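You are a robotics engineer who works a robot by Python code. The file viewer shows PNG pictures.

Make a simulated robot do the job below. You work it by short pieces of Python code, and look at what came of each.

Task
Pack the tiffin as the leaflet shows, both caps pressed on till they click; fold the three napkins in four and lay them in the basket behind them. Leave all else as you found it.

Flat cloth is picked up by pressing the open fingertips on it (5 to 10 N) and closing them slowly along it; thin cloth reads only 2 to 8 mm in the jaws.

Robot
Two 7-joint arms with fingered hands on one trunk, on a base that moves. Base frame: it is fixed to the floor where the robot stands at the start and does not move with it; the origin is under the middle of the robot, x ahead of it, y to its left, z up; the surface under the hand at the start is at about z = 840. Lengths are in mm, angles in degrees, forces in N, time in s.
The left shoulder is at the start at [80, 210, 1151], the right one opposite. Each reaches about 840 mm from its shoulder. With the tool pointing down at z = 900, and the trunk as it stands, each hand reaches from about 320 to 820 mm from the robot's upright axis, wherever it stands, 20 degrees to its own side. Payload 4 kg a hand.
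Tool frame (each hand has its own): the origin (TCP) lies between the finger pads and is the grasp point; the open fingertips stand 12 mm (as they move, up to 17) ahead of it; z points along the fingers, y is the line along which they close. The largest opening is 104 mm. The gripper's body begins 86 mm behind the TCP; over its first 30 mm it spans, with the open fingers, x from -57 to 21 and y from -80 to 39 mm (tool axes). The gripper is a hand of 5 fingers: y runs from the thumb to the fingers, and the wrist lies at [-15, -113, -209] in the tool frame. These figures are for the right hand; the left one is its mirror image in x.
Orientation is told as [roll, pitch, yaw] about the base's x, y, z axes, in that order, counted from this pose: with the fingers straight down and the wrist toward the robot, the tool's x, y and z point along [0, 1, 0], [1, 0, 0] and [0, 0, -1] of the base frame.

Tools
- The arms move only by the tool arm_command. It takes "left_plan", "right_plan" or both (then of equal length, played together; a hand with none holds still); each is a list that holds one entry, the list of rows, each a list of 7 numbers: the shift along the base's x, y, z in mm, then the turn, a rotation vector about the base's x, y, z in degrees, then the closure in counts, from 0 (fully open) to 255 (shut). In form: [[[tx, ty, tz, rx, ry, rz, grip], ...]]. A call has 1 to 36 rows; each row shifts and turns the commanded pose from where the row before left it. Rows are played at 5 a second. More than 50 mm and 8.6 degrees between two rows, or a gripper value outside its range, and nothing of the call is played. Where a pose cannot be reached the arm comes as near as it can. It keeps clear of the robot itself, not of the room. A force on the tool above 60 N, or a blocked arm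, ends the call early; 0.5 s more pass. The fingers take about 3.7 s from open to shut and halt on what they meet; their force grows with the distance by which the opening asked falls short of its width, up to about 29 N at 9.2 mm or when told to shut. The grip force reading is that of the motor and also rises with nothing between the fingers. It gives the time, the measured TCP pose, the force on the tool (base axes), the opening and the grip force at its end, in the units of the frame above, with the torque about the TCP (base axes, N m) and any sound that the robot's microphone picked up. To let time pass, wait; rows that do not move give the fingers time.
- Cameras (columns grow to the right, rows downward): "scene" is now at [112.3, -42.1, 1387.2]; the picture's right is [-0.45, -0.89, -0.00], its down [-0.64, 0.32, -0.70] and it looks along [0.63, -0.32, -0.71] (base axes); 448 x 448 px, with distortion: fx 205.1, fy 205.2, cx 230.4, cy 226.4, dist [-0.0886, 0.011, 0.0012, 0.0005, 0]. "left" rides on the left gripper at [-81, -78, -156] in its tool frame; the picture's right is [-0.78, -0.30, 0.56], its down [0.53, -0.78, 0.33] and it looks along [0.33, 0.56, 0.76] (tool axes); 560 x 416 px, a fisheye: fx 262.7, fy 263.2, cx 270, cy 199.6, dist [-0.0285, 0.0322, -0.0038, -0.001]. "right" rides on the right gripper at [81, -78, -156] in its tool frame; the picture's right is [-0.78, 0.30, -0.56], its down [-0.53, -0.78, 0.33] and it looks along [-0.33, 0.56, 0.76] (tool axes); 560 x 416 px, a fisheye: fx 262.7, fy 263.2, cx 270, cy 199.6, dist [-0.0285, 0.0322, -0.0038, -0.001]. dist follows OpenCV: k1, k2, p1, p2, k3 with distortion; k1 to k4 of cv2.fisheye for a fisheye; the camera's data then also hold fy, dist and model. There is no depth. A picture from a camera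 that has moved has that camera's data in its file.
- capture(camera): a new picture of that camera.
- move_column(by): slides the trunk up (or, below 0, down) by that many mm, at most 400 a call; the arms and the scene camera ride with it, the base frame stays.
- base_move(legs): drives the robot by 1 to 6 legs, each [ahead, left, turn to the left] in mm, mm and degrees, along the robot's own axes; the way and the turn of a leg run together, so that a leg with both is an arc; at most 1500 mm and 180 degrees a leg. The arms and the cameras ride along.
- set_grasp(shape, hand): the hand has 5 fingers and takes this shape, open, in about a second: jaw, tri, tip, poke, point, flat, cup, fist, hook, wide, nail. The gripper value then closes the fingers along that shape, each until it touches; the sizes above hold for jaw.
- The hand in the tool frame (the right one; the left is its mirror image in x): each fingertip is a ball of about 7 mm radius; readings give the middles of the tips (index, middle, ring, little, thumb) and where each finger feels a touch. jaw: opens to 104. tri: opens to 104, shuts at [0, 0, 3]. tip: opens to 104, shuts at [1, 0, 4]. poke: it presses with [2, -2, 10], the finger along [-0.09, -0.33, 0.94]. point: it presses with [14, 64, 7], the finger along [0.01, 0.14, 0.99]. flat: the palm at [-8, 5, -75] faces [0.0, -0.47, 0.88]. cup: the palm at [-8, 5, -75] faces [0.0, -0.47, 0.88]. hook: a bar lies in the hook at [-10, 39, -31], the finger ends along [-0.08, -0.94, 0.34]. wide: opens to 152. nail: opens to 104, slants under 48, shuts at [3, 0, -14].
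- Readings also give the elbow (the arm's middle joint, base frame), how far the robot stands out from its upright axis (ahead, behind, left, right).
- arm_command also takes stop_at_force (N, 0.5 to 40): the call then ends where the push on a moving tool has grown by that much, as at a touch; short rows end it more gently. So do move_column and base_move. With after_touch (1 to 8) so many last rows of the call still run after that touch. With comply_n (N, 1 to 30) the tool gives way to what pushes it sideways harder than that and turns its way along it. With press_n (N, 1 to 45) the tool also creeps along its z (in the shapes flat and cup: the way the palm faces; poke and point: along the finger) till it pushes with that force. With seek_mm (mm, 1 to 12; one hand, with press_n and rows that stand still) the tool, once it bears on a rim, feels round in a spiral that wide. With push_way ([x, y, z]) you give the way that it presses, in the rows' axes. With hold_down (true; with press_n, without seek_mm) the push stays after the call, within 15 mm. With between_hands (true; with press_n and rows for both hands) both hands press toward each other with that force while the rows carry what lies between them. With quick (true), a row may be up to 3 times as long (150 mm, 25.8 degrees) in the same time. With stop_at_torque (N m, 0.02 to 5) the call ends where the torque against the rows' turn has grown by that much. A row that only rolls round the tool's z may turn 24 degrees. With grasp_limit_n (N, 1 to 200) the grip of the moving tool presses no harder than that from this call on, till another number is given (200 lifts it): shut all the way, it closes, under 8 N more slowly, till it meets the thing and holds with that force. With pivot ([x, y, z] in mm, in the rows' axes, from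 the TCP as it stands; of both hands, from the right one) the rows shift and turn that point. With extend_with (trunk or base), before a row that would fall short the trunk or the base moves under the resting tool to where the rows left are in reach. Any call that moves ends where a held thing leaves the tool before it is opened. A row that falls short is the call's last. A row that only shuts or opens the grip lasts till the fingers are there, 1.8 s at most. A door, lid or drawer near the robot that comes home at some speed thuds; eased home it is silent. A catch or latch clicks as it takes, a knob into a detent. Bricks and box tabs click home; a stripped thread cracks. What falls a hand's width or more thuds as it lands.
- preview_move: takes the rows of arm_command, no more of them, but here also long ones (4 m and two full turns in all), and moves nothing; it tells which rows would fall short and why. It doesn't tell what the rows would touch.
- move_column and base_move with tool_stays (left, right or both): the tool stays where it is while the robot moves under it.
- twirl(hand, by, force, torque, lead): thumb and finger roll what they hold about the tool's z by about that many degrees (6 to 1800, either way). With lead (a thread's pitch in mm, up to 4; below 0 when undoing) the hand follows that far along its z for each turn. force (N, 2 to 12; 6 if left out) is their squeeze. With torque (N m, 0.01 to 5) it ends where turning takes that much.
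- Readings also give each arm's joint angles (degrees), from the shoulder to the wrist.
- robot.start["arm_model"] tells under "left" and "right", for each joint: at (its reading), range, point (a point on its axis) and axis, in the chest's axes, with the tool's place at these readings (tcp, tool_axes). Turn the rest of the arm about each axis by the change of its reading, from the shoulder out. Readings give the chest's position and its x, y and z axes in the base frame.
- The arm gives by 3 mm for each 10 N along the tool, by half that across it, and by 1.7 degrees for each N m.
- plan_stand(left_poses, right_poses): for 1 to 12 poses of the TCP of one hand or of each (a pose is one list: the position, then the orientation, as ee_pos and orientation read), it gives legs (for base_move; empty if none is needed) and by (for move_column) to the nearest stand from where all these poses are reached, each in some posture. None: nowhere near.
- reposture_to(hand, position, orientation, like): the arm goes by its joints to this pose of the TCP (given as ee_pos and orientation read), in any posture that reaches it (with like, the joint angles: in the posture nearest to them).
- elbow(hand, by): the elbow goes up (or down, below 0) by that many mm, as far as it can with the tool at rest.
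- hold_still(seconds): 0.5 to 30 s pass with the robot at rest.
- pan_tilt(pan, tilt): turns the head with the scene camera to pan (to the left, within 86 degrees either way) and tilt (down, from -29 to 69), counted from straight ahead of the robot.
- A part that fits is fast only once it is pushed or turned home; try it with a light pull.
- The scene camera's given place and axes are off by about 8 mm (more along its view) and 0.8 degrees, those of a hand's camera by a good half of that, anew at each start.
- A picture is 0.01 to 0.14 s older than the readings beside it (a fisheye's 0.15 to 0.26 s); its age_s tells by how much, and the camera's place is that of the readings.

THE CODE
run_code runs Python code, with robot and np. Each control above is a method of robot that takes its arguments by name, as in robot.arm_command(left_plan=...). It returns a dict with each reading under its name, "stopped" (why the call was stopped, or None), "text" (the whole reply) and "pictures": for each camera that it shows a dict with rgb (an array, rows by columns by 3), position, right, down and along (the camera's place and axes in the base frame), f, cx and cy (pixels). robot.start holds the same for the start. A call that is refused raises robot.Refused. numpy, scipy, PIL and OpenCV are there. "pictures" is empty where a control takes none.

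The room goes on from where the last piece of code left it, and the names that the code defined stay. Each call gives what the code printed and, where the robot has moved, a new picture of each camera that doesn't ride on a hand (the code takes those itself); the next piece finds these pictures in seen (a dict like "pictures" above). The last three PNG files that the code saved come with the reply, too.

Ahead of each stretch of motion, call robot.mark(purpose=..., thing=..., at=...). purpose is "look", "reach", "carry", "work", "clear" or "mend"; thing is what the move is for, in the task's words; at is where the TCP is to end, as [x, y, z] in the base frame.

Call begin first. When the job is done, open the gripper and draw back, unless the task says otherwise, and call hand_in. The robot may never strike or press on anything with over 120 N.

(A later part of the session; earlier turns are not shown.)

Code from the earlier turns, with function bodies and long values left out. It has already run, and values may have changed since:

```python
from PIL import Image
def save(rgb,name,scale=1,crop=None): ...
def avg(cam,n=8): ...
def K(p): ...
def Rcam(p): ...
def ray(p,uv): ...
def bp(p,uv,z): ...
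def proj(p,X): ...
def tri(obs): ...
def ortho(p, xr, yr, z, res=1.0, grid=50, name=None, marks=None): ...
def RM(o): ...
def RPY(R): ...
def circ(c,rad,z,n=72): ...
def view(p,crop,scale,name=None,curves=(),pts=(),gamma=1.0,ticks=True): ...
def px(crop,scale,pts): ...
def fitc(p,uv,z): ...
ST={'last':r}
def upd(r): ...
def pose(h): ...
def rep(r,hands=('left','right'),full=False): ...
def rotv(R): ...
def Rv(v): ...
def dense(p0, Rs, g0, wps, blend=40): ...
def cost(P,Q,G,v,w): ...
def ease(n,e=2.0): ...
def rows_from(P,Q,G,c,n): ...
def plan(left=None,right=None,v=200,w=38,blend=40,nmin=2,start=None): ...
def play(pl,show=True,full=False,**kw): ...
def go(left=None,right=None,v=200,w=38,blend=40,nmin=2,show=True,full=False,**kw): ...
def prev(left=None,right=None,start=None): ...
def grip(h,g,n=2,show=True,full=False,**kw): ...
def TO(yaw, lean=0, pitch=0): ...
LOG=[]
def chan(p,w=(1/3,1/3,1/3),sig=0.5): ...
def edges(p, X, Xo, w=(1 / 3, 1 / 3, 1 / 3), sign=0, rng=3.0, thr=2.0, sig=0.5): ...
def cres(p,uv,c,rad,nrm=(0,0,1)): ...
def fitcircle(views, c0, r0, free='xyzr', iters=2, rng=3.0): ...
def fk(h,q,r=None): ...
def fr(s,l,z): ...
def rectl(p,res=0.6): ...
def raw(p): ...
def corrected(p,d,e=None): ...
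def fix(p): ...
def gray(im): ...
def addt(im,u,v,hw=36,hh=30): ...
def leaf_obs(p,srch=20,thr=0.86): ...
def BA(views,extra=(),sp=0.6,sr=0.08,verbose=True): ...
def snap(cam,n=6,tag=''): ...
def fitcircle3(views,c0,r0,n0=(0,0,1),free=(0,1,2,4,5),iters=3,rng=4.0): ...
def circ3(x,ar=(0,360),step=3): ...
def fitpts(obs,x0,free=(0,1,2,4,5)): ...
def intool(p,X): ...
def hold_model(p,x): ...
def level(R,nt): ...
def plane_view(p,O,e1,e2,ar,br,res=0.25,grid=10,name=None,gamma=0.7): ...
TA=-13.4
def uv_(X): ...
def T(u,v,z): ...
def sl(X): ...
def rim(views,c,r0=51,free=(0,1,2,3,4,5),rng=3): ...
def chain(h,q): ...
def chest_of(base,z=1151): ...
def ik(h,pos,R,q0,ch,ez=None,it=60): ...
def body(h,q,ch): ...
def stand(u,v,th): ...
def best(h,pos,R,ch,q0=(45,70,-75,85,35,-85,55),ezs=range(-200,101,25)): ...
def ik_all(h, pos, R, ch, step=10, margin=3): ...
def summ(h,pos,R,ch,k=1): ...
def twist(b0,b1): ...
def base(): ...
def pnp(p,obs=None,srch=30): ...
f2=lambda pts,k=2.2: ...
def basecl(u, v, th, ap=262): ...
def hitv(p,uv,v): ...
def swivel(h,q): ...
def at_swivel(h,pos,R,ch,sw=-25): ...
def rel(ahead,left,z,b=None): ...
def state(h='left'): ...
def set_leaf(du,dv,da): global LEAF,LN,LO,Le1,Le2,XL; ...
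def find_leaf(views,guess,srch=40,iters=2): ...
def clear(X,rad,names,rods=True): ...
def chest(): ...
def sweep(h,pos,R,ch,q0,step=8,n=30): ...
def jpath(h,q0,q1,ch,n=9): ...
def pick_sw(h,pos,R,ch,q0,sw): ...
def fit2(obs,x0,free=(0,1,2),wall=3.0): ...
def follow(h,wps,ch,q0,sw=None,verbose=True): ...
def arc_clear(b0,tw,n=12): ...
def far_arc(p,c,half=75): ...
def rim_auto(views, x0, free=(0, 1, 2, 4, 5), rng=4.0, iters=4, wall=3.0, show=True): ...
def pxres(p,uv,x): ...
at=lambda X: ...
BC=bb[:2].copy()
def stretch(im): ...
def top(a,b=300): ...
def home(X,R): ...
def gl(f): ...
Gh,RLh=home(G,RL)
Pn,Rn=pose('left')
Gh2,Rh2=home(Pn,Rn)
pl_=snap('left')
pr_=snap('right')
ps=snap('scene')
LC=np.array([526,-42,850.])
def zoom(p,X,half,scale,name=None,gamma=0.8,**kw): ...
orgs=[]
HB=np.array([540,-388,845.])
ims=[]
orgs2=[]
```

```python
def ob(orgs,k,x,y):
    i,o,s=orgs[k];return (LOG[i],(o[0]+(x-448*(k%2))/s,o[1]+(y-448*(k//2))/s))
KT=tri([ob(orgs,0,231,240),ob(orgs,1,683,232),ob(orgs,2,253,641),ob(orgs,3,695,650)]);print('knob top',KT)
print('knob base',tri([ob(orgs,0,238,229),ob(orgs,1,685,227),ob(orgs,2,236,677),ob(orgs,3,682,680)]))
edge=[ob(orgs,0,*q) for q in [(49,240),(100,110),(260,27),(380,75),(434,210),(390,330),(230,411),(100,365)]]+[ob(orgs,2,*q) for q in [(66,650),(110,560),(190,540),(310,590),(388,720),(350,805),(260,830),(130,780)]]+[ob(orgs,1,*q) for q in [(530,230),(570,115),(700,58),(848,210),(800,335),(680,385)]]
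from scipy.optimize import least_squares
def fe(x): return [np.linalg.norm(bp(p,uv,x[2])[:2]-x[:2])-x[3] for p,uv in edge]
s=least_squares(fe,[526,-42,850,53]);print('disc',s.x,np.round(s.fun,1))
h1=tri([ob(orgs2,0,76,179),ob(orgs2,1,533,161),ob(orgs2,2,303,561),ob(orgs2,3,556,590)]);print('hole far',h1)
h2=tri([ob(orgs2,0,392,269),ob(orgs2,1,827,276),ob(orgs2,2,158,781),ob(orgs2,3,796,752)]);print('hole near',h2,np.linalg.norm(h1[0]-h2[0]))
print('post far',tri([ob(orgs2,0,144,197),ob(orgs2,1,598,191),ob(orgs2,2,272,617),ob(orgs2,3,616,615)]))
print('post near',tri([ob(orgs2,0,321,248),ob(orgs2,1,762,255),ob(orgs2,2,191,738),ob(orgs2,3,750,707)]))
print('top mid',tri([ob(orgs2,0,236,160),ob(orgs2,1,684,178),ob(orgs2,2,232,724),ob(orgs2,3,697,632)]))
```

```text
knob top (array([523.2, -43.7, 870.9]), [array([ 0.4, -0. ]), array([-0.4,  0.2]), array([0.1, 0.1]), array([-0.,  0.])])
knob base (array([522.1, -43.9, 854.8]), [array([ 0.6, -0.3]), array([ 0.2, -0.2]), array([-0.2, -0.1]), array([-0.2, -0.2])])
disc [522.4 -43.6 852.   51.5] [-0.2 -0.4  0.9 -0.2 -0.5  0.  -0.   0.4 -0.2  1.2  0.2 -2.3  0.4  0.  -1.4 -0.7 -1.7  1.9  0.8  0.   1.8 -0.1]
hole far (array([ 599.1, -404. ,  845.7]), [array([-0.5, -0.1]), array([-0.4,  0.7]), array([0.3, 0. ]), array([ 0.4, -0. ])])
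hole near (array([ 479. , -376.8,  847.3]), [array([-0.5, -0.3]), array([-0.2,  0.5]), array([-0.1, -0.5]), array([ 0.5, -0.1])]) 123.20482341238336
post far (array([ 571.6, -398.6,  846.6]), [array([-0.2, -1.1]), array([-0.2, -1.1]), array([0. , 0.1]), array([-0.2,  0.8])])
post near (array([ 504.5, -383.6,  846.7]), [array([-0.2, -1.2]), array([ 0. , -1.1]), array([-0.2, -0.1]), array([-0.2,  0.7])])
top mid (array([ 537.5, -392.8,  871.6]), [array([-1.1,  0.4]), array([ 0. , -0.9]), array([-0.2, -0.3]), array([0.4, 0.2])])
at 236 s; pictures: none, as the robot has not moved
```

```python
KN=np.array([522.8,-43.7,866.5]);HBc=np.array([539,-390.8,874.5]);hb_yaw=np.degrees(np.arctan2(*(h1[0]-h2[0])[1::-1]));print(hb_yaw)
qr=ST['last']['right_joint angles'];print('sw',swivel('right',qr))
Rlid=TO(-21,0,2)
for tz in (1400,1330,1280):
    ch=chest_of(base(),tz);print('trunk',tz)
    follow('right',[(KN+[0,0,80],Rlid),(KN,Rlid),(np.r_[BC[:2],1085],Rlid),(np.r_[BC[:2],1027],Rlid),(HBc+[0,0,70],TO(hb_yaw-90,0,2)),(HBc,TO(hb_yaw-90,0,2)),(np.r_[BC[:2],1095],Rlid)],ch,qr,sw=swivel('right',qr))
def vcam(h,pos,R):
    p0=[p for p in LOG if p['cam']==h][-1];Rr=R@p0['R'].T
    p=dict(p0);p['position']=np.array(pos)+Rr@(np.array(p0['position'])-p0['tcp'])
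    for k in ('right','down','along'): p[k]=Rr@np.array(p0[k])
    return p
RODS=[np.array([682,-38,1047.]),np.array([639.4,-151,1047.])]
for pos,R in [(T(280,-70,1130),TO(-65,0,20)),(T(300,-90,1120),TO(-70,0,25)),(T(330,-60,1120),TO(-80,0,15))]:
    p=vcam('left',pos,R);print(uv_(p['position']),[(np.round(proj(p,X)),round(np.linalg.norm(X-p['position']))) for X in RODS])
    follow('left',[(pos,R)],chest_of(base(),1330),ST['last']['left_joint angles'],sw=15)
```

```text
-12.787494369925465
sw -36.61526580484389
trunk 1400
  [ 79.1 132.9 946.5] sw -38 range -89 28 [  72.   38. -106.   94.   60.  -51.  -38.] {'leaf': (175, 'fing'), 'wall': (525, 'fing'), 'arm': 401, 'table': 269, 'rod': (72, 'fing')}
  [ 79.1 132.9 866.5] sw -38 range -88 27 [  70.   33. -108.   79.   64.  -41.  -50.] {'leaf': (146, 'fing'), 'wall': (525, 'fing'), 'arm': 361, 'table': 190, 'rod': (72, 'fing')}
  [ 225.1  152.8 1085. ] sw -34 range -93 40 [ 29.  54. -78.  91.  59. -62.  -7.] {'leaf': (121, 'fing'), 'wall': (379, 'fing'), 'arm': 343, 'table': 352, 'rod': (75, 'fing')}
  [ 225.1  152.8 1027. ] sw -35 range -89 47 [ 30.  49. -82.  86.  56. -55. -12.] {'leaf': (92, 'fing'), 'wall': (379, 'fing'), 'arm': 313, 'table': 334, 'rod': (45, 'fing')}
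  FAIL [175.3 466.8 944.5] [-16.  69. -53.   4.  24. -30.  50.] 30
  FAIL [175.3 466.8 874.5] [-12.  61. -52.   4.  14. -30.  60.] 291
  [ 225.1  152.8 1095. ] sw -34 range -94 39 [ 28.  55. -76.  92.  59. -64.  -7.] {'leaf': (126, 'fing'), 'wall': (379, 'fing'), 'arm': 348, 'table': 353, 'rod': (82, 'fing')}
trunk 1330
  [ 79.1 132.9 946.5] sw -36 range -87 35 [ 69.  44. -99. 104.  61. -59. -29.] {'leaf': (175, 'fing'), 'wall': (525, 'fing'), 'arm': 401, 'table': 269, 'rod': (72, 'fing')}
  [ 79.1 132.9 866.5] sw -38 range -88 30 [  72.   37. -106.   92.   60.  -50.  -39.] {'leaf': (146, 'fing'), 'wall': (525, 'fing'), 'arm': 361, 'table': 190, 'rod': (72, 'fing')}
  [ 225.1  152.8 1085. ] sw -37 range -95 38 [ 25.  59. -68.  95.  62. -72.  -4.] {'leaf': (121, 'fing'), 'wall': (379, 'fing'), 'arm': 343, 'table': 298, 'rod': (75, 'fing')}
  [ 225.1  152.8 1027. ] sw -39 range -93 40 [ 27.  52. -73.  92.  57. -66.  -8.] {'leaf': (92, 'fing'), 'wall': (379, 'fing'), 'arm': 313, 'table': 278, 'rod': (45, 'fing')}
  [175.3 466.8 944.5] sw -37 range -117 44 [ -6.  70. -54.   9.  23. -45.  50.] {'leaf': (166, 'cam'), 'wall': (392, 'cam'), 'arm': 252, 'table': 265, 'rod': (112, 'wrist')}
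  FAIL [175.3 466.8 874.5] [-17.  71. -51.   4.  24. -29.  48.] 75
  [ 225.1  152.8 1095. ] sw -34 range -97 36 [ 25.  62. -69.  95.  64. -72.  -3.] {'leaf': (126, 'fing'), 'wall': (379, 'fing'), 'arm': 348, 'table': 309, 'rod': (82, 'fing')}
trunk 1280
  [ 79.1 132.9 946.5] sw -37 range -86 42 [ 66.  47. -92. 109.  63. -66. -24.] {'leaf': (175, 'fing'), 'wall': (525, 'fing'), 'arm': 401, 'table': 266, 'rod': (72, 'fing')}
  [ 79.1 132.9 866.5] sw -34 range -87 33 [  70.   44. -104.  100.   61.  -53.  -31.] {'leaf': (146, 'fing'), 'wall': (525, 'fing'), 'arm': 361, 'table': 190, 'rod': (72, 'fing')}
  [ 225.1  152.8 1085. ] sw -37 range -94 40 [ 22.  64. -62.  95.  65. -79.  -2.] {'leaf': (121, 'fing'), 'wall': (379, 'fing'), 'arm': 343, 'table': 266, 'rod': (75, 'fing')}
  [ 225.1  152.8 1027. ] sw -39 range -96 37 [ 25.  57. -67.  94.  60. -73.  -5.] {'leaf': (92, 'fing'), 'wall': (379, 'fing'), 'arm': 313, 'table': 244, 'rod': (45, 'fing')}
  [175.3 466.8 944.5] sw -37 range -118 45 [ -1.  71. -55.  21.  23. -55.  50.] {'leaf': (166, 'cam'), 'wall': (392, 'cam'), 'arm': 252, 'table': 261, 'rod': (112, 'wrist')}
  FAIL [175.3 466.8 874.5] [-10.  71. -54.   4.  24. -39.  48.] 42
  [ 225.1  152.8 1095. ] sw -39 range -99 35 [ 21.  64. -59.  95.  65. -81.  -2.] {'leaf': (126, 'fing'), 'wall': (379, 'fing'), 'arm': 348, 'table': 263, 'rod': (82, 'fing')}
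[ 134.3 -118.4 1251.1] [(array([403., 156.]), 308), (array([420.,  94.]), 396)]
  FAIL [ 280.  -70. 1130.] [  -4.  110. -120.  145.   66. -113.  170.] 27
[ 153.5 -159.3 1229.5] [(array([411., 142.]), 319), (array([421.,  90.]), 417)]
  FAIL [ 300.  -90. 1120.] [ -10.   95. -140.  145.   48. -113.  170.] 78
[ 206.2 -134.3 1251.8] [(array([402., 134.]), 305), (array([396.,  77.]), 401)]
  FAIL [ 330.  -60. 1120.] [  66.  111. -121.  145.   15.  -75.  117.] 106
at 236 s; pictures: none, as the robot has not moved
```

```python
RIM=np.r_[BC[:2],1011.]
ql=ST['last']['left_joint angles']
for pos,R in [(T(400,-30,1170),TO(-45,0,0)),(T(400,-10,1170),TO(-60,0,0)),(T(380,0,1160),TO(-70,0,0)),(T(380,-20,1160),TO(-82,0,0)),(T(380,-20,1160),TO(-95,0,5))]:
    p=vcam('left',pos,R);print('cam',uv_(p['position']),[(np.round(proj(p,X)),round(np.linalg.norm(X-p['position']))) for X in [RIM,KN]])
    follow('left',[(pos,R)],chest(),ql,sw=15)
print(uv_(rel(400,250,1170)))
```

```text
cam [ 288.4    0.2 1327.7] [(array([525., 198.]), 357), (array([562., 276.]), 524)]
  [ 400.  -30. 1170.] sw 16 range -22 38 [  60.  102. -102.  133.   56.  -87.  116.] {'leaf': (55, 'fing'), 'wall': (75, 'elbow'), 'arm': 284, 'table': 504, 'rod': (212, 'thumb')}
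cam [ 284.4   -9.7 1327.7] [(array([496., 169.]), 361), (array([552., 232.]), 525)]
  [ 400.  -10. 1170.] sw 16 range -49 38 [  65.  102. -102.  132.   53.  -75.   99.] {'leaf': (44, 'fing'), 'wall': (73, 'elbow'), 'arm': 276, 'table': 504, 'rod': (213, 'thumb')}
cam [ 266.1  -19.8 1317.7] [(array([461., 149.]), 354), (array([532., 202.]), 512)]
  [ 380.   -0. 1160.] sw 15 range -56 41 [  64.  100. -104.  132.   49.  -70.   92.] {'leaf': (46, 'fing'), 'wall': (72, 'elbow'), 'arm': 269, 'table': 494, 'rod': (200, 'thumb')}
cam [ 272.7  -63.1 1317.7] [(array([429., 119.]), 378), (array([507., 159.]), 529)]
  [ 380.  -20. 1160.] sw 16 range -56 40 [  75.  101. -105.  135.   49.  -57.   77.] {'leaf': (53, 'fing'), 'wall': (78, 'elbow'), 'arm': 276, 'table': 500, 'rod': (194, 'fing')}
cam [ 283.2  -99.4 1310.2] [(array([402., 121.]), 396), (array([484., 146.]), 541)]
  [ 380.  -20. 1160.] sw 15 range -52 40 [  84.   99. -108.  135.   46.  -43.   60.] {'leaf': (61, 'fing'), 'wall': (90, 'elbow'), 'arm': 274, 'table': 495, 'rod': (185, 'fing')}
[ 408.9   -5.4 1170. ]
at 236 s; pictures: none, as the robot has not moved
```

```python
Pn,Rn=pose('left')
robot.mark(purpose='clear',thing='leaflet stand',at=[float(x) for x in T(390,20,1178)])
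r=grip('left',170,1,show=False)
r=go(left=[(Pn-62*Rn[:,2],Rn,150)],v=120,show=False)
robot.mark(purpose='reach',thing='lid',at=[float(x) for x in KN])
r=go(left=[(T(390,20,1178),TO(-68,0,0),150)],right=[(KN+[-25,5,150],Rlid,140),(KN+[0,0,55],Rlid,140)],v=200,full=True)
pl_=snap('left');pr_=snap('right');ps=snap('scene')
lidc=[circ(KN,51.5,852.5,48),circ(KN,9.5,871,16)]
view(pr_,(0,0,560,416),1.6,'a.png',curves=lidc);view(pl_,(0,0,560,416),1.6,'b.png',curves=lidc+[circ(BC,51.5,1011,48)])
print(find_leaf([ps],LEAF.copy()))
```

```text
> left joints allow a turn about the tool's z of: [230.0, -100.0]
  > right joints allow a turn about the tool's z of: [160.0, -160.0]
left pos [852.6, -6.0, 1177.6] ori [0.0, 0.1, -68.1] F [1.7, 1.2, 0.3] T [-0.09, 0.12, -0.01] gap 43.0 gf 0.0
   tips [[-6.7, 28.5, 4.0], [10.9, 29.6, 3.6], [27.3, 29.0, 0.9], [43.2, 31.6, -11.9], [-0.5, -28.7, 2.8]] 
    q [63.8, 97.5, -97.4, 127.9, 53.7, -74.3, 86.7] elbow [1079.0, 256.0, 1443.0]
right pos [522.2, -44.3, 922.6] ori [-0.2, -1.8, -20.7] F [1.9, 0.7, 2.1] T [-0.02, 0.4, -0.05] gap 47.0 gf 0.0
   tips [[0.0, 31.4, 4.1], [-9.3, -3.8, -47.0], [-25.0, -7.0, -54.6], [-35.8, -9.8, -61.6], [0.1, -32.0, 3.2]] 
    q [71.6, 31.7, -101.8, 89.2, 57.1, -52.2, -44.2] elbow [221.0, 225.0, 1148.0]
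t 242.0 base [575.6, 378.3, -82.5] chest [573.5, 381.4, 1400.9]
leaflet du,dv,turn [10.1  3.3  5. ] n [11] mad 0.08
[10.1  3.3  5. ]
at 242 s; pictures: scene, a.png, b.png
```

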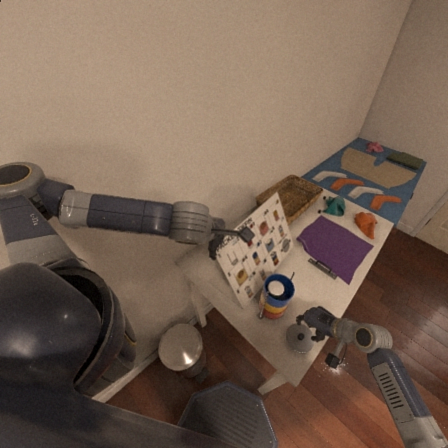

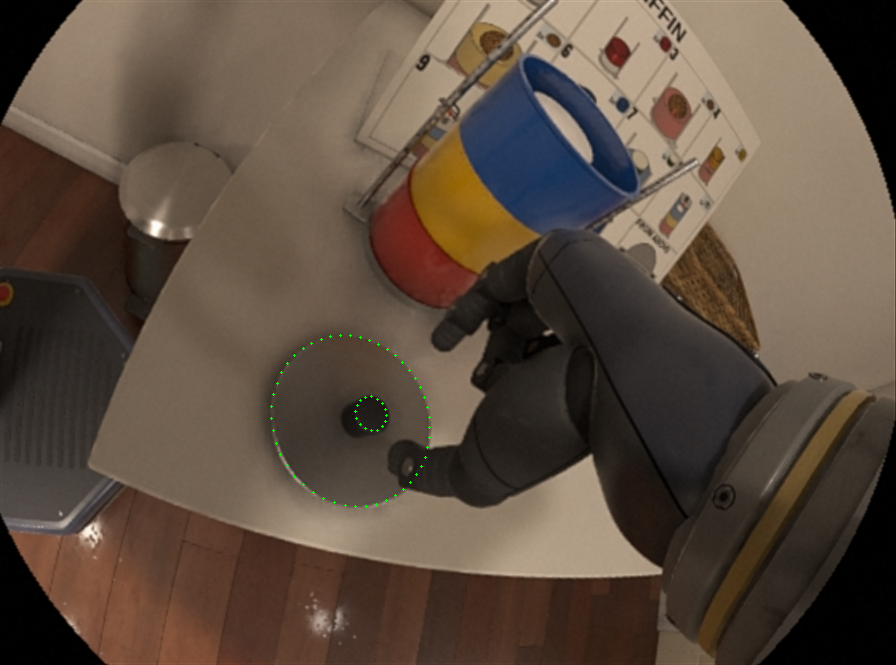

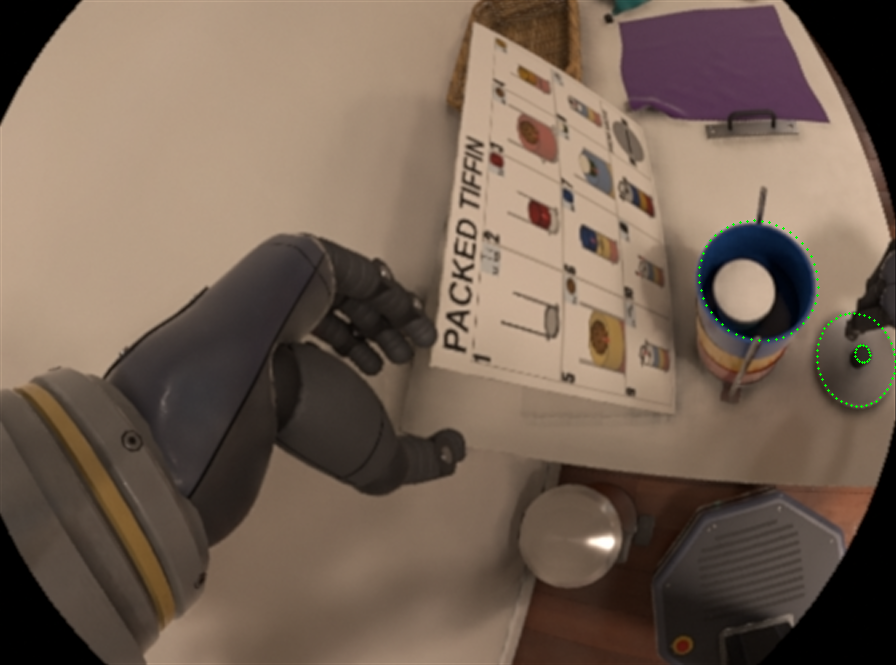

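```python
PV1=pr_;PV2=pl_
zoom(pr_,[522.8,-43.7,860],60,7,'a.png',curves=lidc)
r=go(right=[(KN+[-0.3,0,0],Rlid,172)],v=70,show=False)
r=grip('right',255,2,grasp_limit_n=10,full=True)
pr_=snap('right');zoom(pr_,[522.8,-43.7,860],90,5,'b.png',curves=lidc);
```

```text
> right joints allow a turn about the tool's z of: [150.0, -150.0]
right pos [522.4, -43.3, 866.1] ori [0.3, -2.0, -21.2] F [1.6, 1.5, 1.7] T [-0.19, 0.42, -0.07] gap 18.1 gf 10.1
    right_mean force [2.27, 1.46, 2.12]
    right_touch [[0.6, 11.9, 3.4], None, None, None, [1.0, -11.5, 2.8]]
   tips [[-0.8, 15.2, 2.9], [-8.4, -3.3, -53.3], [-24.2, -8.2, -60.6], [-34.9, -8.1, -66.3], [0.5, -15.6, 2.5]] 
    q [70.5, 28.0, -102.7, 78.5, 60.2, -45.3, -52.9] elbow [237.0, 229.0, 1137.9]
t 245.6 base [575.6, 378.3, -82.5] chest [573.5, 381.4, 1400.9]
at 246 s; pictures: scene, a.png, b.png
```

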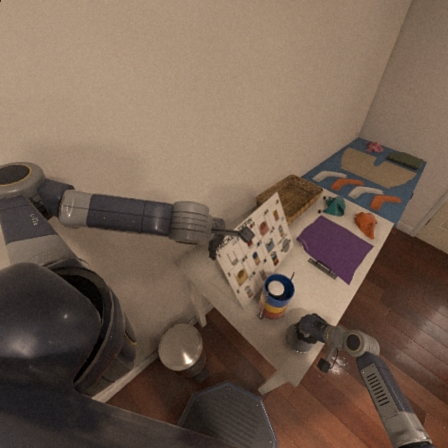

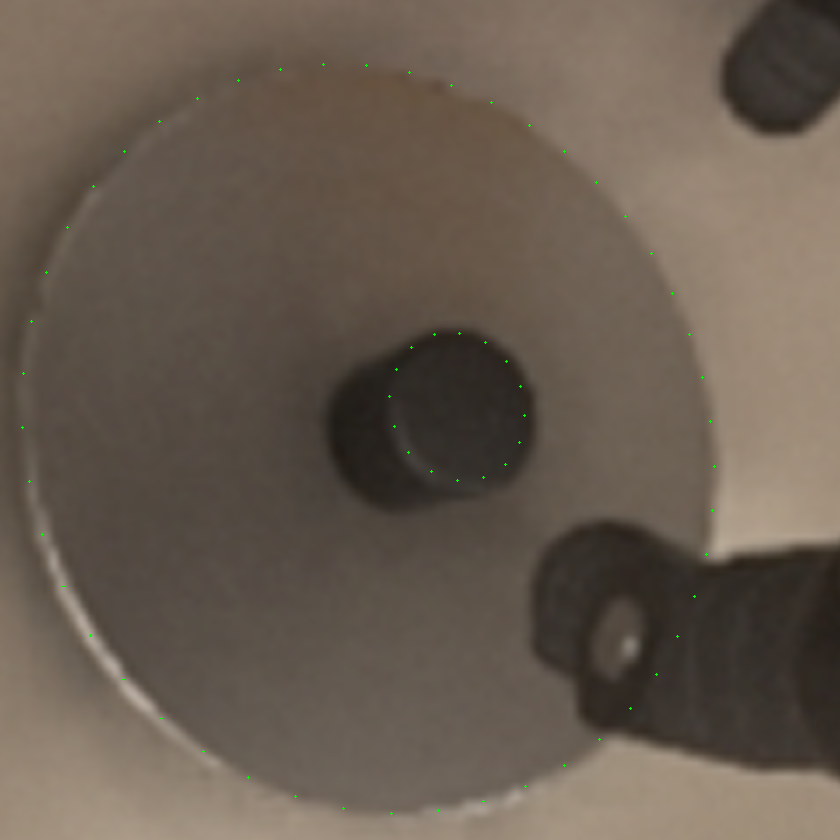

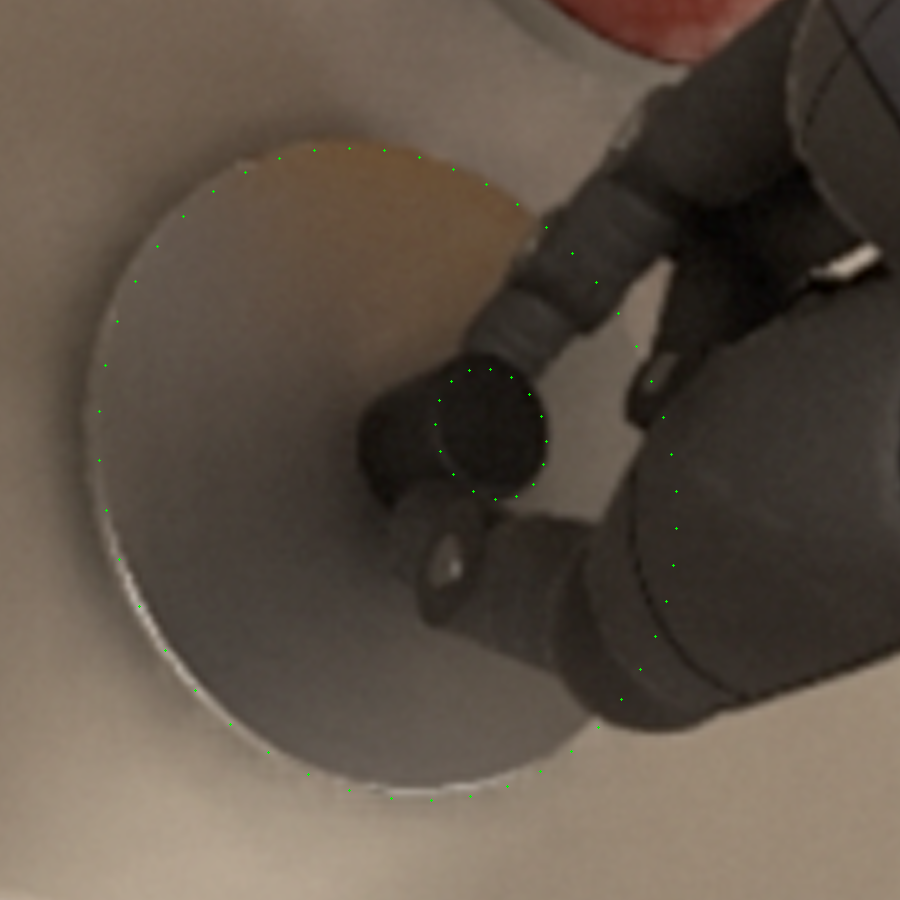

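```python
LIDG=pr_
BCn=np.array([659.5,-96.3])
robot.mark(purpose='carry',thing='lid',at=[659.5,-96.3,1026])
r=go(right=[(np.array([526,-45,1000.]),Rlid,255),(np.array([560,-58,1092.]),Rlid,255),(np.r_[BCn,1088],Rlid,255)],v=170,blend=45,full=True)
pr_=snap('right');pl_=snap('left')
Pn,Rn=pose('right')
cs=[circ(BCn,51.5,1011,60),circ(Pn,51.5,Pn[2]-13.6,60)]
zoom(pr_,np.r_[BCn,1040],110,4,'a.png',curves=cs,pts=RODS);zoom(pl_,np.r_[BCn,1040],70,6,'b.png',curves=cs,pts=RODS);
```

```text
> right joints allow a turn about the tool's z of: [180.0, -150.0]
right pos [659.7, -96.1, 1088.6] ori [-0.1, -2.3, -21.0] F [-0.4, 1.4, 0.9] T [-0.26, 0.19, -0.11] gap 18.2 gf 10.4
    right_touch [[0.5, 11.1, 4.2], None, None, None, [0.2, -11.3, 3.7]]
   tips [[-0.8, 15.2, 2.9], [-7.7, -2.7, -58.0], [-25.1, -4.0, -66.1], [-37.1, -6.6, -71.8], [1.0, -15.9, 3.0]] 
    q [26.6, 52.0, -73.1, 90.7, 56.4, -64.8, -8.8] elbow [280.0, 64.0, 1211.0]
t 248.6 base [575.6, 378.3, -82.5] chest [573.8, 380.8, 1400.1]
at 249 s; pictures: scene, a.png, b.png
```

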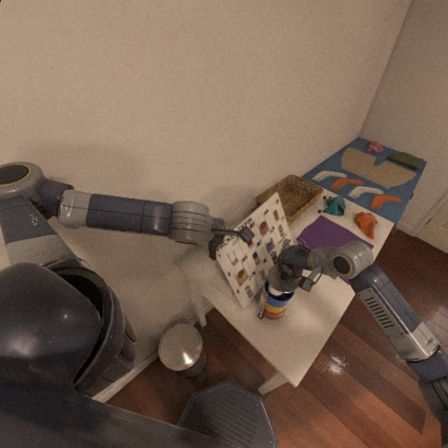

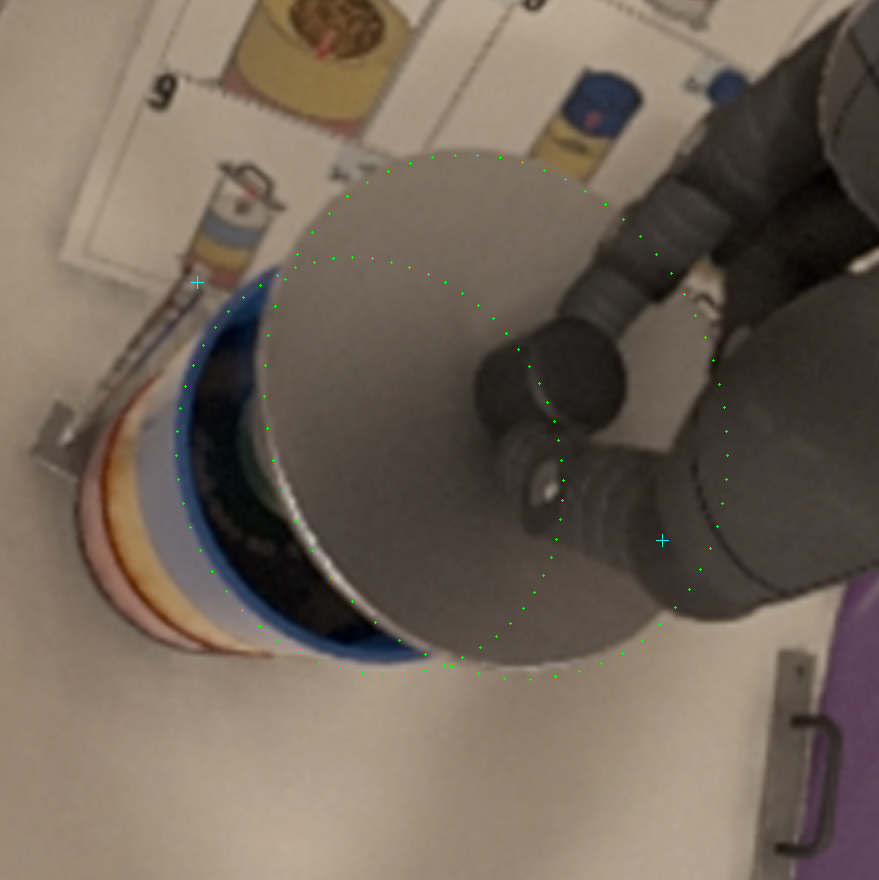

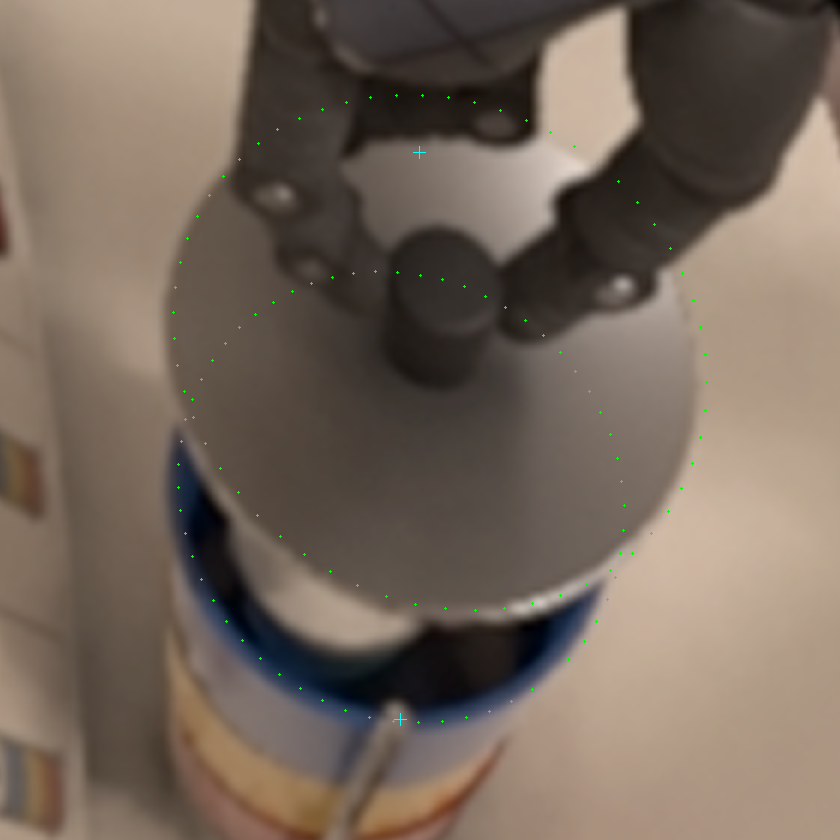

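```python
LIDO=(pr_,pl_)
r=go(right=[(np.r_[BCn,1044],Rlid,255)],v=60,show=False)
r=play({'right':[[0,0,-2.5,0,0,0,255]]*9},stop_at_force=5,full=True)
pr_=snap('right');pl_=snap('left')
cs=[circ(BCn+[1.3,-0.5],51.5,1013.5,60)]
zoom(pr_,np.r_[BCn,1020],110,4,'a.png',curves=cs,pts=RODS);zoom(pl_,np.r_[BCn,1020],60,7,'b.png',curves=cs,pts=RODS);
```

```text
STOPPED: stopped in row 9 (right hand): the force on the tool changed by as much as was asked; the commanded pose now lies on the row's line, as far along as the tool got
  > right joints allow a turn about the tool's z of: [130.0, -140.0]
  > stopped in row 9 (right hand): the force on the tool changed by as much as was asked; the commanded pose now lies on the row's line, as far along as the tool got
right pos [660.3, -97.0, 1026.0] ori [0.0, -2.1, -21.0] F [2.5, 1.4, 1.6] T [-0.06, 0.57, -0.1] gap 18.3 gf 10.2
    right_touch [[1.1, 11.0, 3.8], None, None, None, [1.9, -11.5, 3.3]]
   tips [[-0.8, 15.2, 2.9], [-7.7, -2.7, -58.0], [-25.1, -4.0, -66.1], [-37.1, -6.6, -71.8], [1.0, -15.9, 3.0]] 
    q [27.7, 46.1, -77.3, 84.9, 53.6, -57.2, -14.0] elbow [283.0, 84.0, 1189.0]
t 252.5 base [575.6, 378.3, -82.5] chest [574.2, 380.6, 1400.1]
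at 253 s; pictures: scene, a.png, b.png
```

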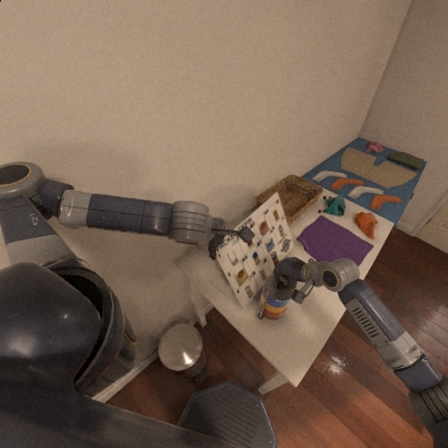

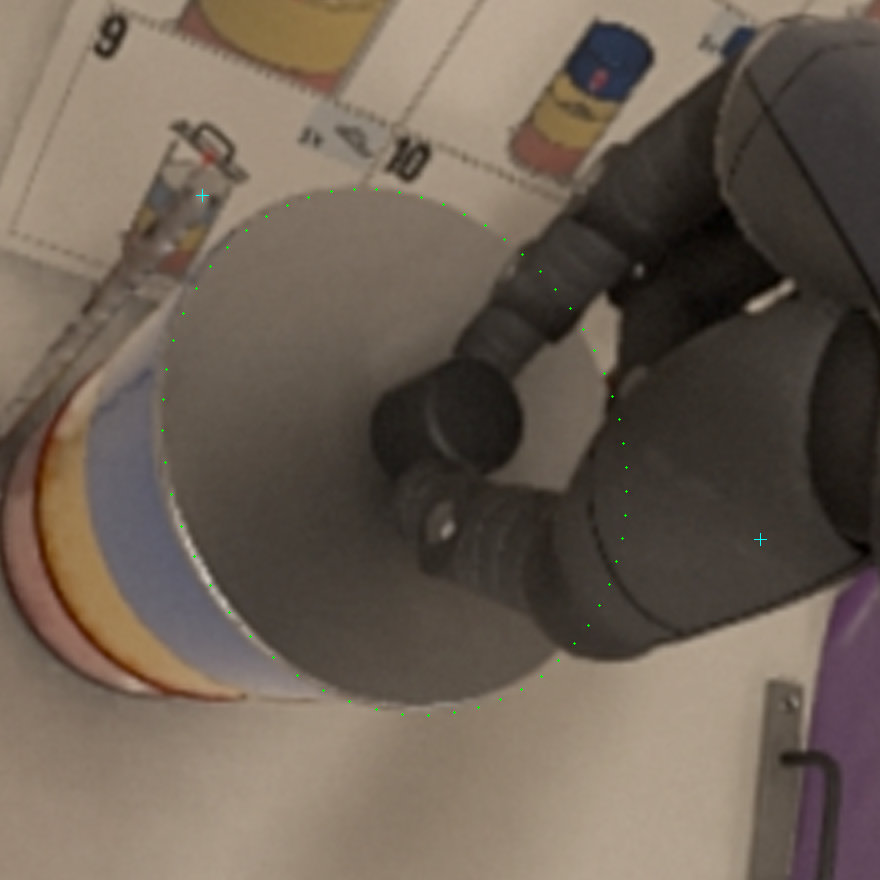

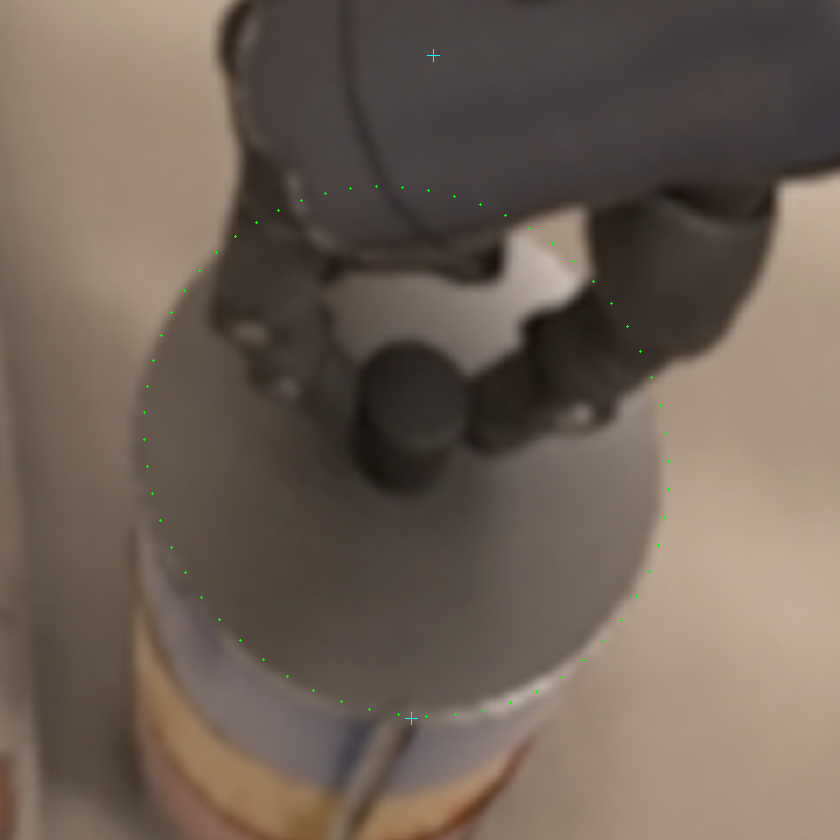

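```python
robot.mark(purpose='clear',thing='lid',at=[640,-90,1160])
r=grip('right',165,1,show=False)
r=go(right=[(np.r_[BCn,1075],Rlid,160),(np.array([628,-85,1160.]),Rlid,150)],v=150)
pr_=snap('right');pl_=snap('left');ps=snap('scene');AF=(pr_,pl_,ps)
cs=[circ(BCn+[1.3,-0.5],51.5,1013,60)]
im,o1=zoom(pr_,np.r_[BCn,1030],75,6,'a.png',curves=cs,pts=RODS);im,o2=zoom(pl_,np.r_[BCn,1020],60,7,'b.png',curves=cs,pts=RODS);print(o1,o2)
view(pl_,(380,280,560,416),5,'c.png');
```

```text
> right joints allow a turn about the tool's z of: [170.0, -160.0]
right pos [627.5, -85.1, 1160.6] ori [-0.2, -1.5, -21.0] F [3.3, -0.1, 0.2] T [0.06, 0.52, -0.04] gap 42.3 gf 0.0
t 256.1 base [575.6, 378.3, -82.5] chest [573.9, 380.8, 1400.2]
(np.float64(136.37069394695058), np.float64(169.0074182808632)) (np.float64(415.78606235500376), np.float64(110.1945638733697))
at 256 s; pictures: scene, a.png, b.png, c.png
```

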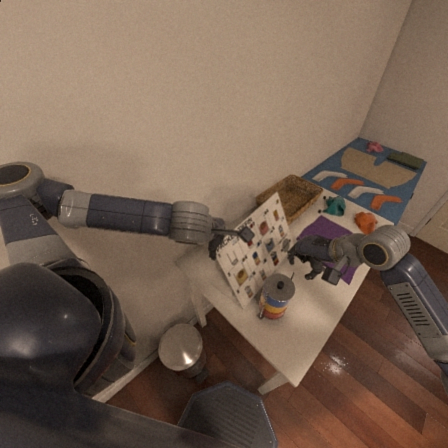

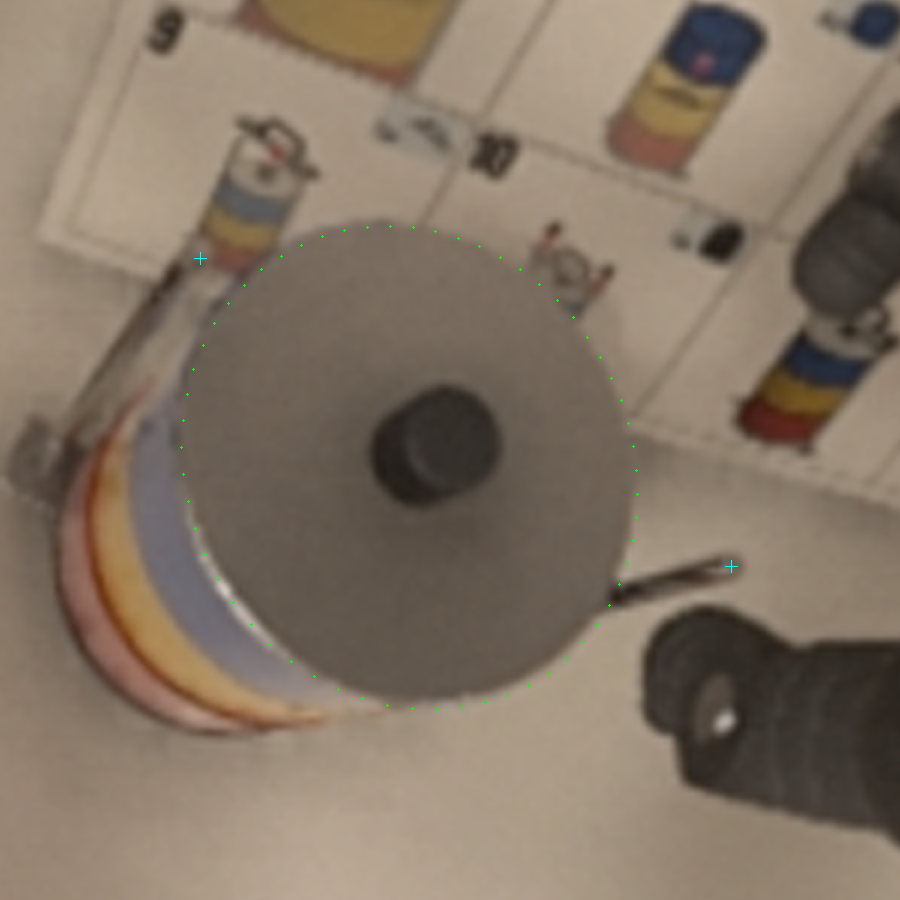

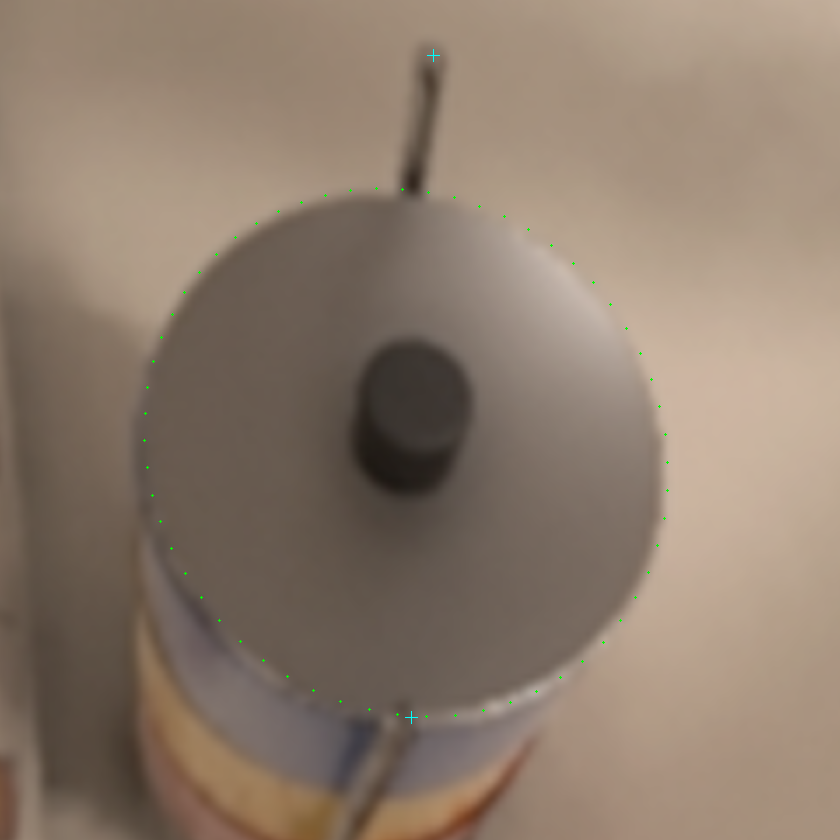

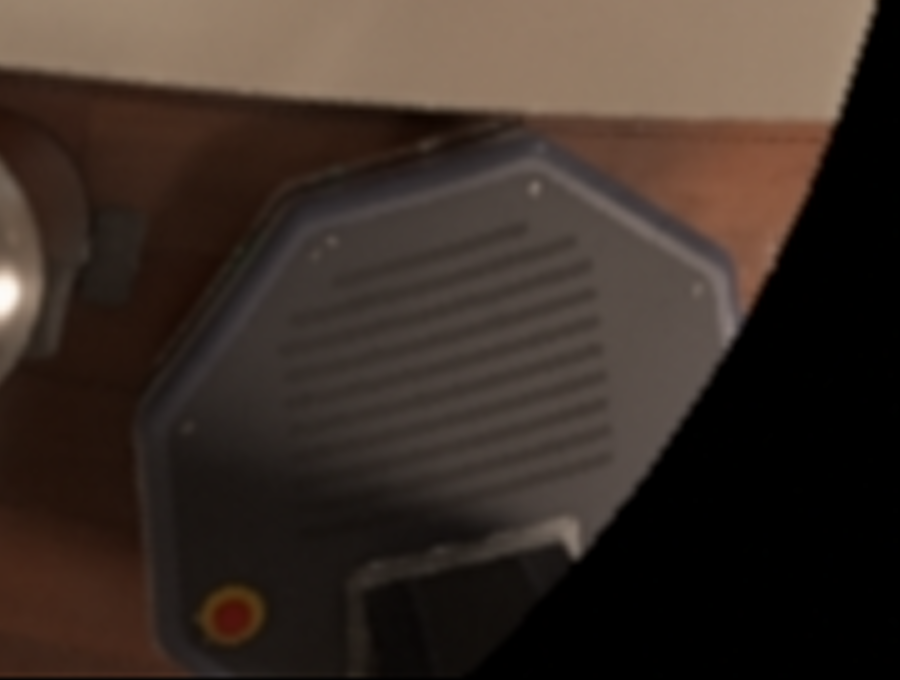

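```python
rr=tri([(pr_,(o1[0]+731/6,o1[1]+565/6)),(pl_,(o2[0]+431/7,o2[1]+60/7))]);print(rr)
rl=tri([(pr_,(o1[0]+197/6,o1[1]+253/6)),(pl_,(o2[0]+404/7,o2[1]+716/7))]);print(rl)
kt=tri([(pr_,(o1[0]+451/6,o1[1]+437/6)),(pl_,(o2[0]+417/7,o2[1]+396/7))]);print('knob',kt)
d=rl[0]-rr[0];print(np.linalg.norm(d),np.degrees(np.arctan2(d[1],d[0]))-90,(rl[0]+rr[0])/2)
b0=base()
S2=stand(-260,450,0)
for mid in [(-300,-130,35),(-330,-100,30),(-280,-200,40)]:
    b1=stand(*mid);t1=twist(b0,b1);t2=twist(b1,S2);print(mid,t1,arc_clear(b0,t1,25),t2,arc_clear(b1,t2,25))
t=twist(b0,S2);print(t,arc_clear(b0,t,25))
for nm,X in (('bar',HBc),('cap1',[690,-795,850]),('cap2',[680,-950,850]),('rodR',rr[0]),('rodL',rl[0])):
    print(nm,uv_(np.array(X,float)),(np.array(X)[:2]-S2[:2])@Rv([0,0,S2[2]])[:2,:2])
```

```text
(array([ 639.7, -151.2, 1046. ]), [array([-0.3,  0. ]), array([-0.1, -0.3])])
(array([ 683. ,  -37.9, 1046.8]), [array([0.5, 0. ]), array([0.1, 0.5])])
knob (array([ 661.8,  -95.9, 1031.4]), [array([0., 0.]), array([0., 0.])])
121.26616186679585 -20.88395700529145 [ 661.3  -94.6 1046.4]
(-300, -130, 35) [ -79.7 -366.    34.1] [22 43 84] [ 215.9 -549.6   35. ] [ 50 370 415]
(-330, -100, 30) [ -92.6 -407.    39.1] [22 43 84] [ 212.4 -519.1   30. ] [ 67 396 442]
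(-280, -200, 40) [-109.3 -310.2   29.1] [25 43 84] [ 246.1 -616.4   40. ] [ 51 350 393]
[ 189.8 -824.4   69.1] [-63  43  84]
bar [175.3 466.8 874.5] [435.3 -16.8]
cap1 [415.9 825.  850. ] [ 675.9 -375. ]
cap2 [442.1 978.1 850. ] [ 702.1 -528.1]
rodR [ 217.8  210.4 1046. ] [477.8 239.6]
rodL [ 233.6   90.2 1046.8] [493.6 359.8]
at 256 s; pictures: none, as the robot has not moved
```

```python
RODS=[np.array([683,-37.9,1046.5]),np.array([639.7,-151.2,1046.5])]
S2=stand(-240,470,0);b1=stand(-330,-100,30);t1=twist(base(),b1);t2=twist(b1,S2)
print(arc_clear(base(),t1,25),arc_clear(b1,t2,25))
robot.mark(purpose='reach',thing='handle bar',at=[539,-391,875])
r=upd(robot.base_move(legs=[[float(x) for x in t1],[float(x) for x in t2]]));rep(r,full=True)
r=upd(robot.pan_tilt(pan=0,tilt=52))
print(uv_(np.r_[base()[:2],0]),TA-base()[2])
ps=snap('scene');pl_=snap('left');pr_=snap('right');AR=(ps,pl_,pr_)
view(ps,(0,0,448,448),2,'a.png',pts=RODS+[HBc]);view(pl_,(0,0,560,416),1.6,'b.png',pts=RODS+[HBc]);view(pr_,(0,0,560,416),1.6,'c.png',pts=RODS+[HBc]);
```

```text
[22 43 84] [ 66 396 442]
left pos [588.1, -178.0, 1177.5] ori [0.0, 0.1, 0.7] F [0.3, 2.5, 0.4] T [-0.33, 0.16, -0.07] gap 43.0 gf 0.2
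   tips [[-6.7, 28.5, 4.0], [10.9, 29.6, 3.6], [27.3, 29.0, 0.9], [43.2, 31.6, -11.9], [-0.5, -28.7, 2.8]] 
    q [63.9, 97.6, -97.3, 128.0, 53.9, -74.4, 86.7] elbow [425.0, 128.0, 1443.0]
right pos [580.6, -416.2, 1160.2] ori [-0.1, -1.6, 47.8] F [-0.3, 0.5, 1.2] T [-0.33, 0.19, -0.07] gap 42.3 gf 0.0
   tips [[-0.3, 28.0, 4.6], [-7.6, -3.0, -46.7], [-24.9, -6.5, -55.1], [-35.9, -8.8, -61.0], [-0.4, -29.0, 2.8]] 
    q [30.4, 58.8, -68.0, 99.2, 63.1, -74.9, -5.1] elbow [320.0, -710.0, 1239.0]
t 262.2 base [121.9, -298.5, -13.7] chest [126.7, -298.2, 1400.2]
[-251.8  473.7    0. ] 0.29999999999999893
at 264 s; pictures: scene, a.png, b.png, c.png
```

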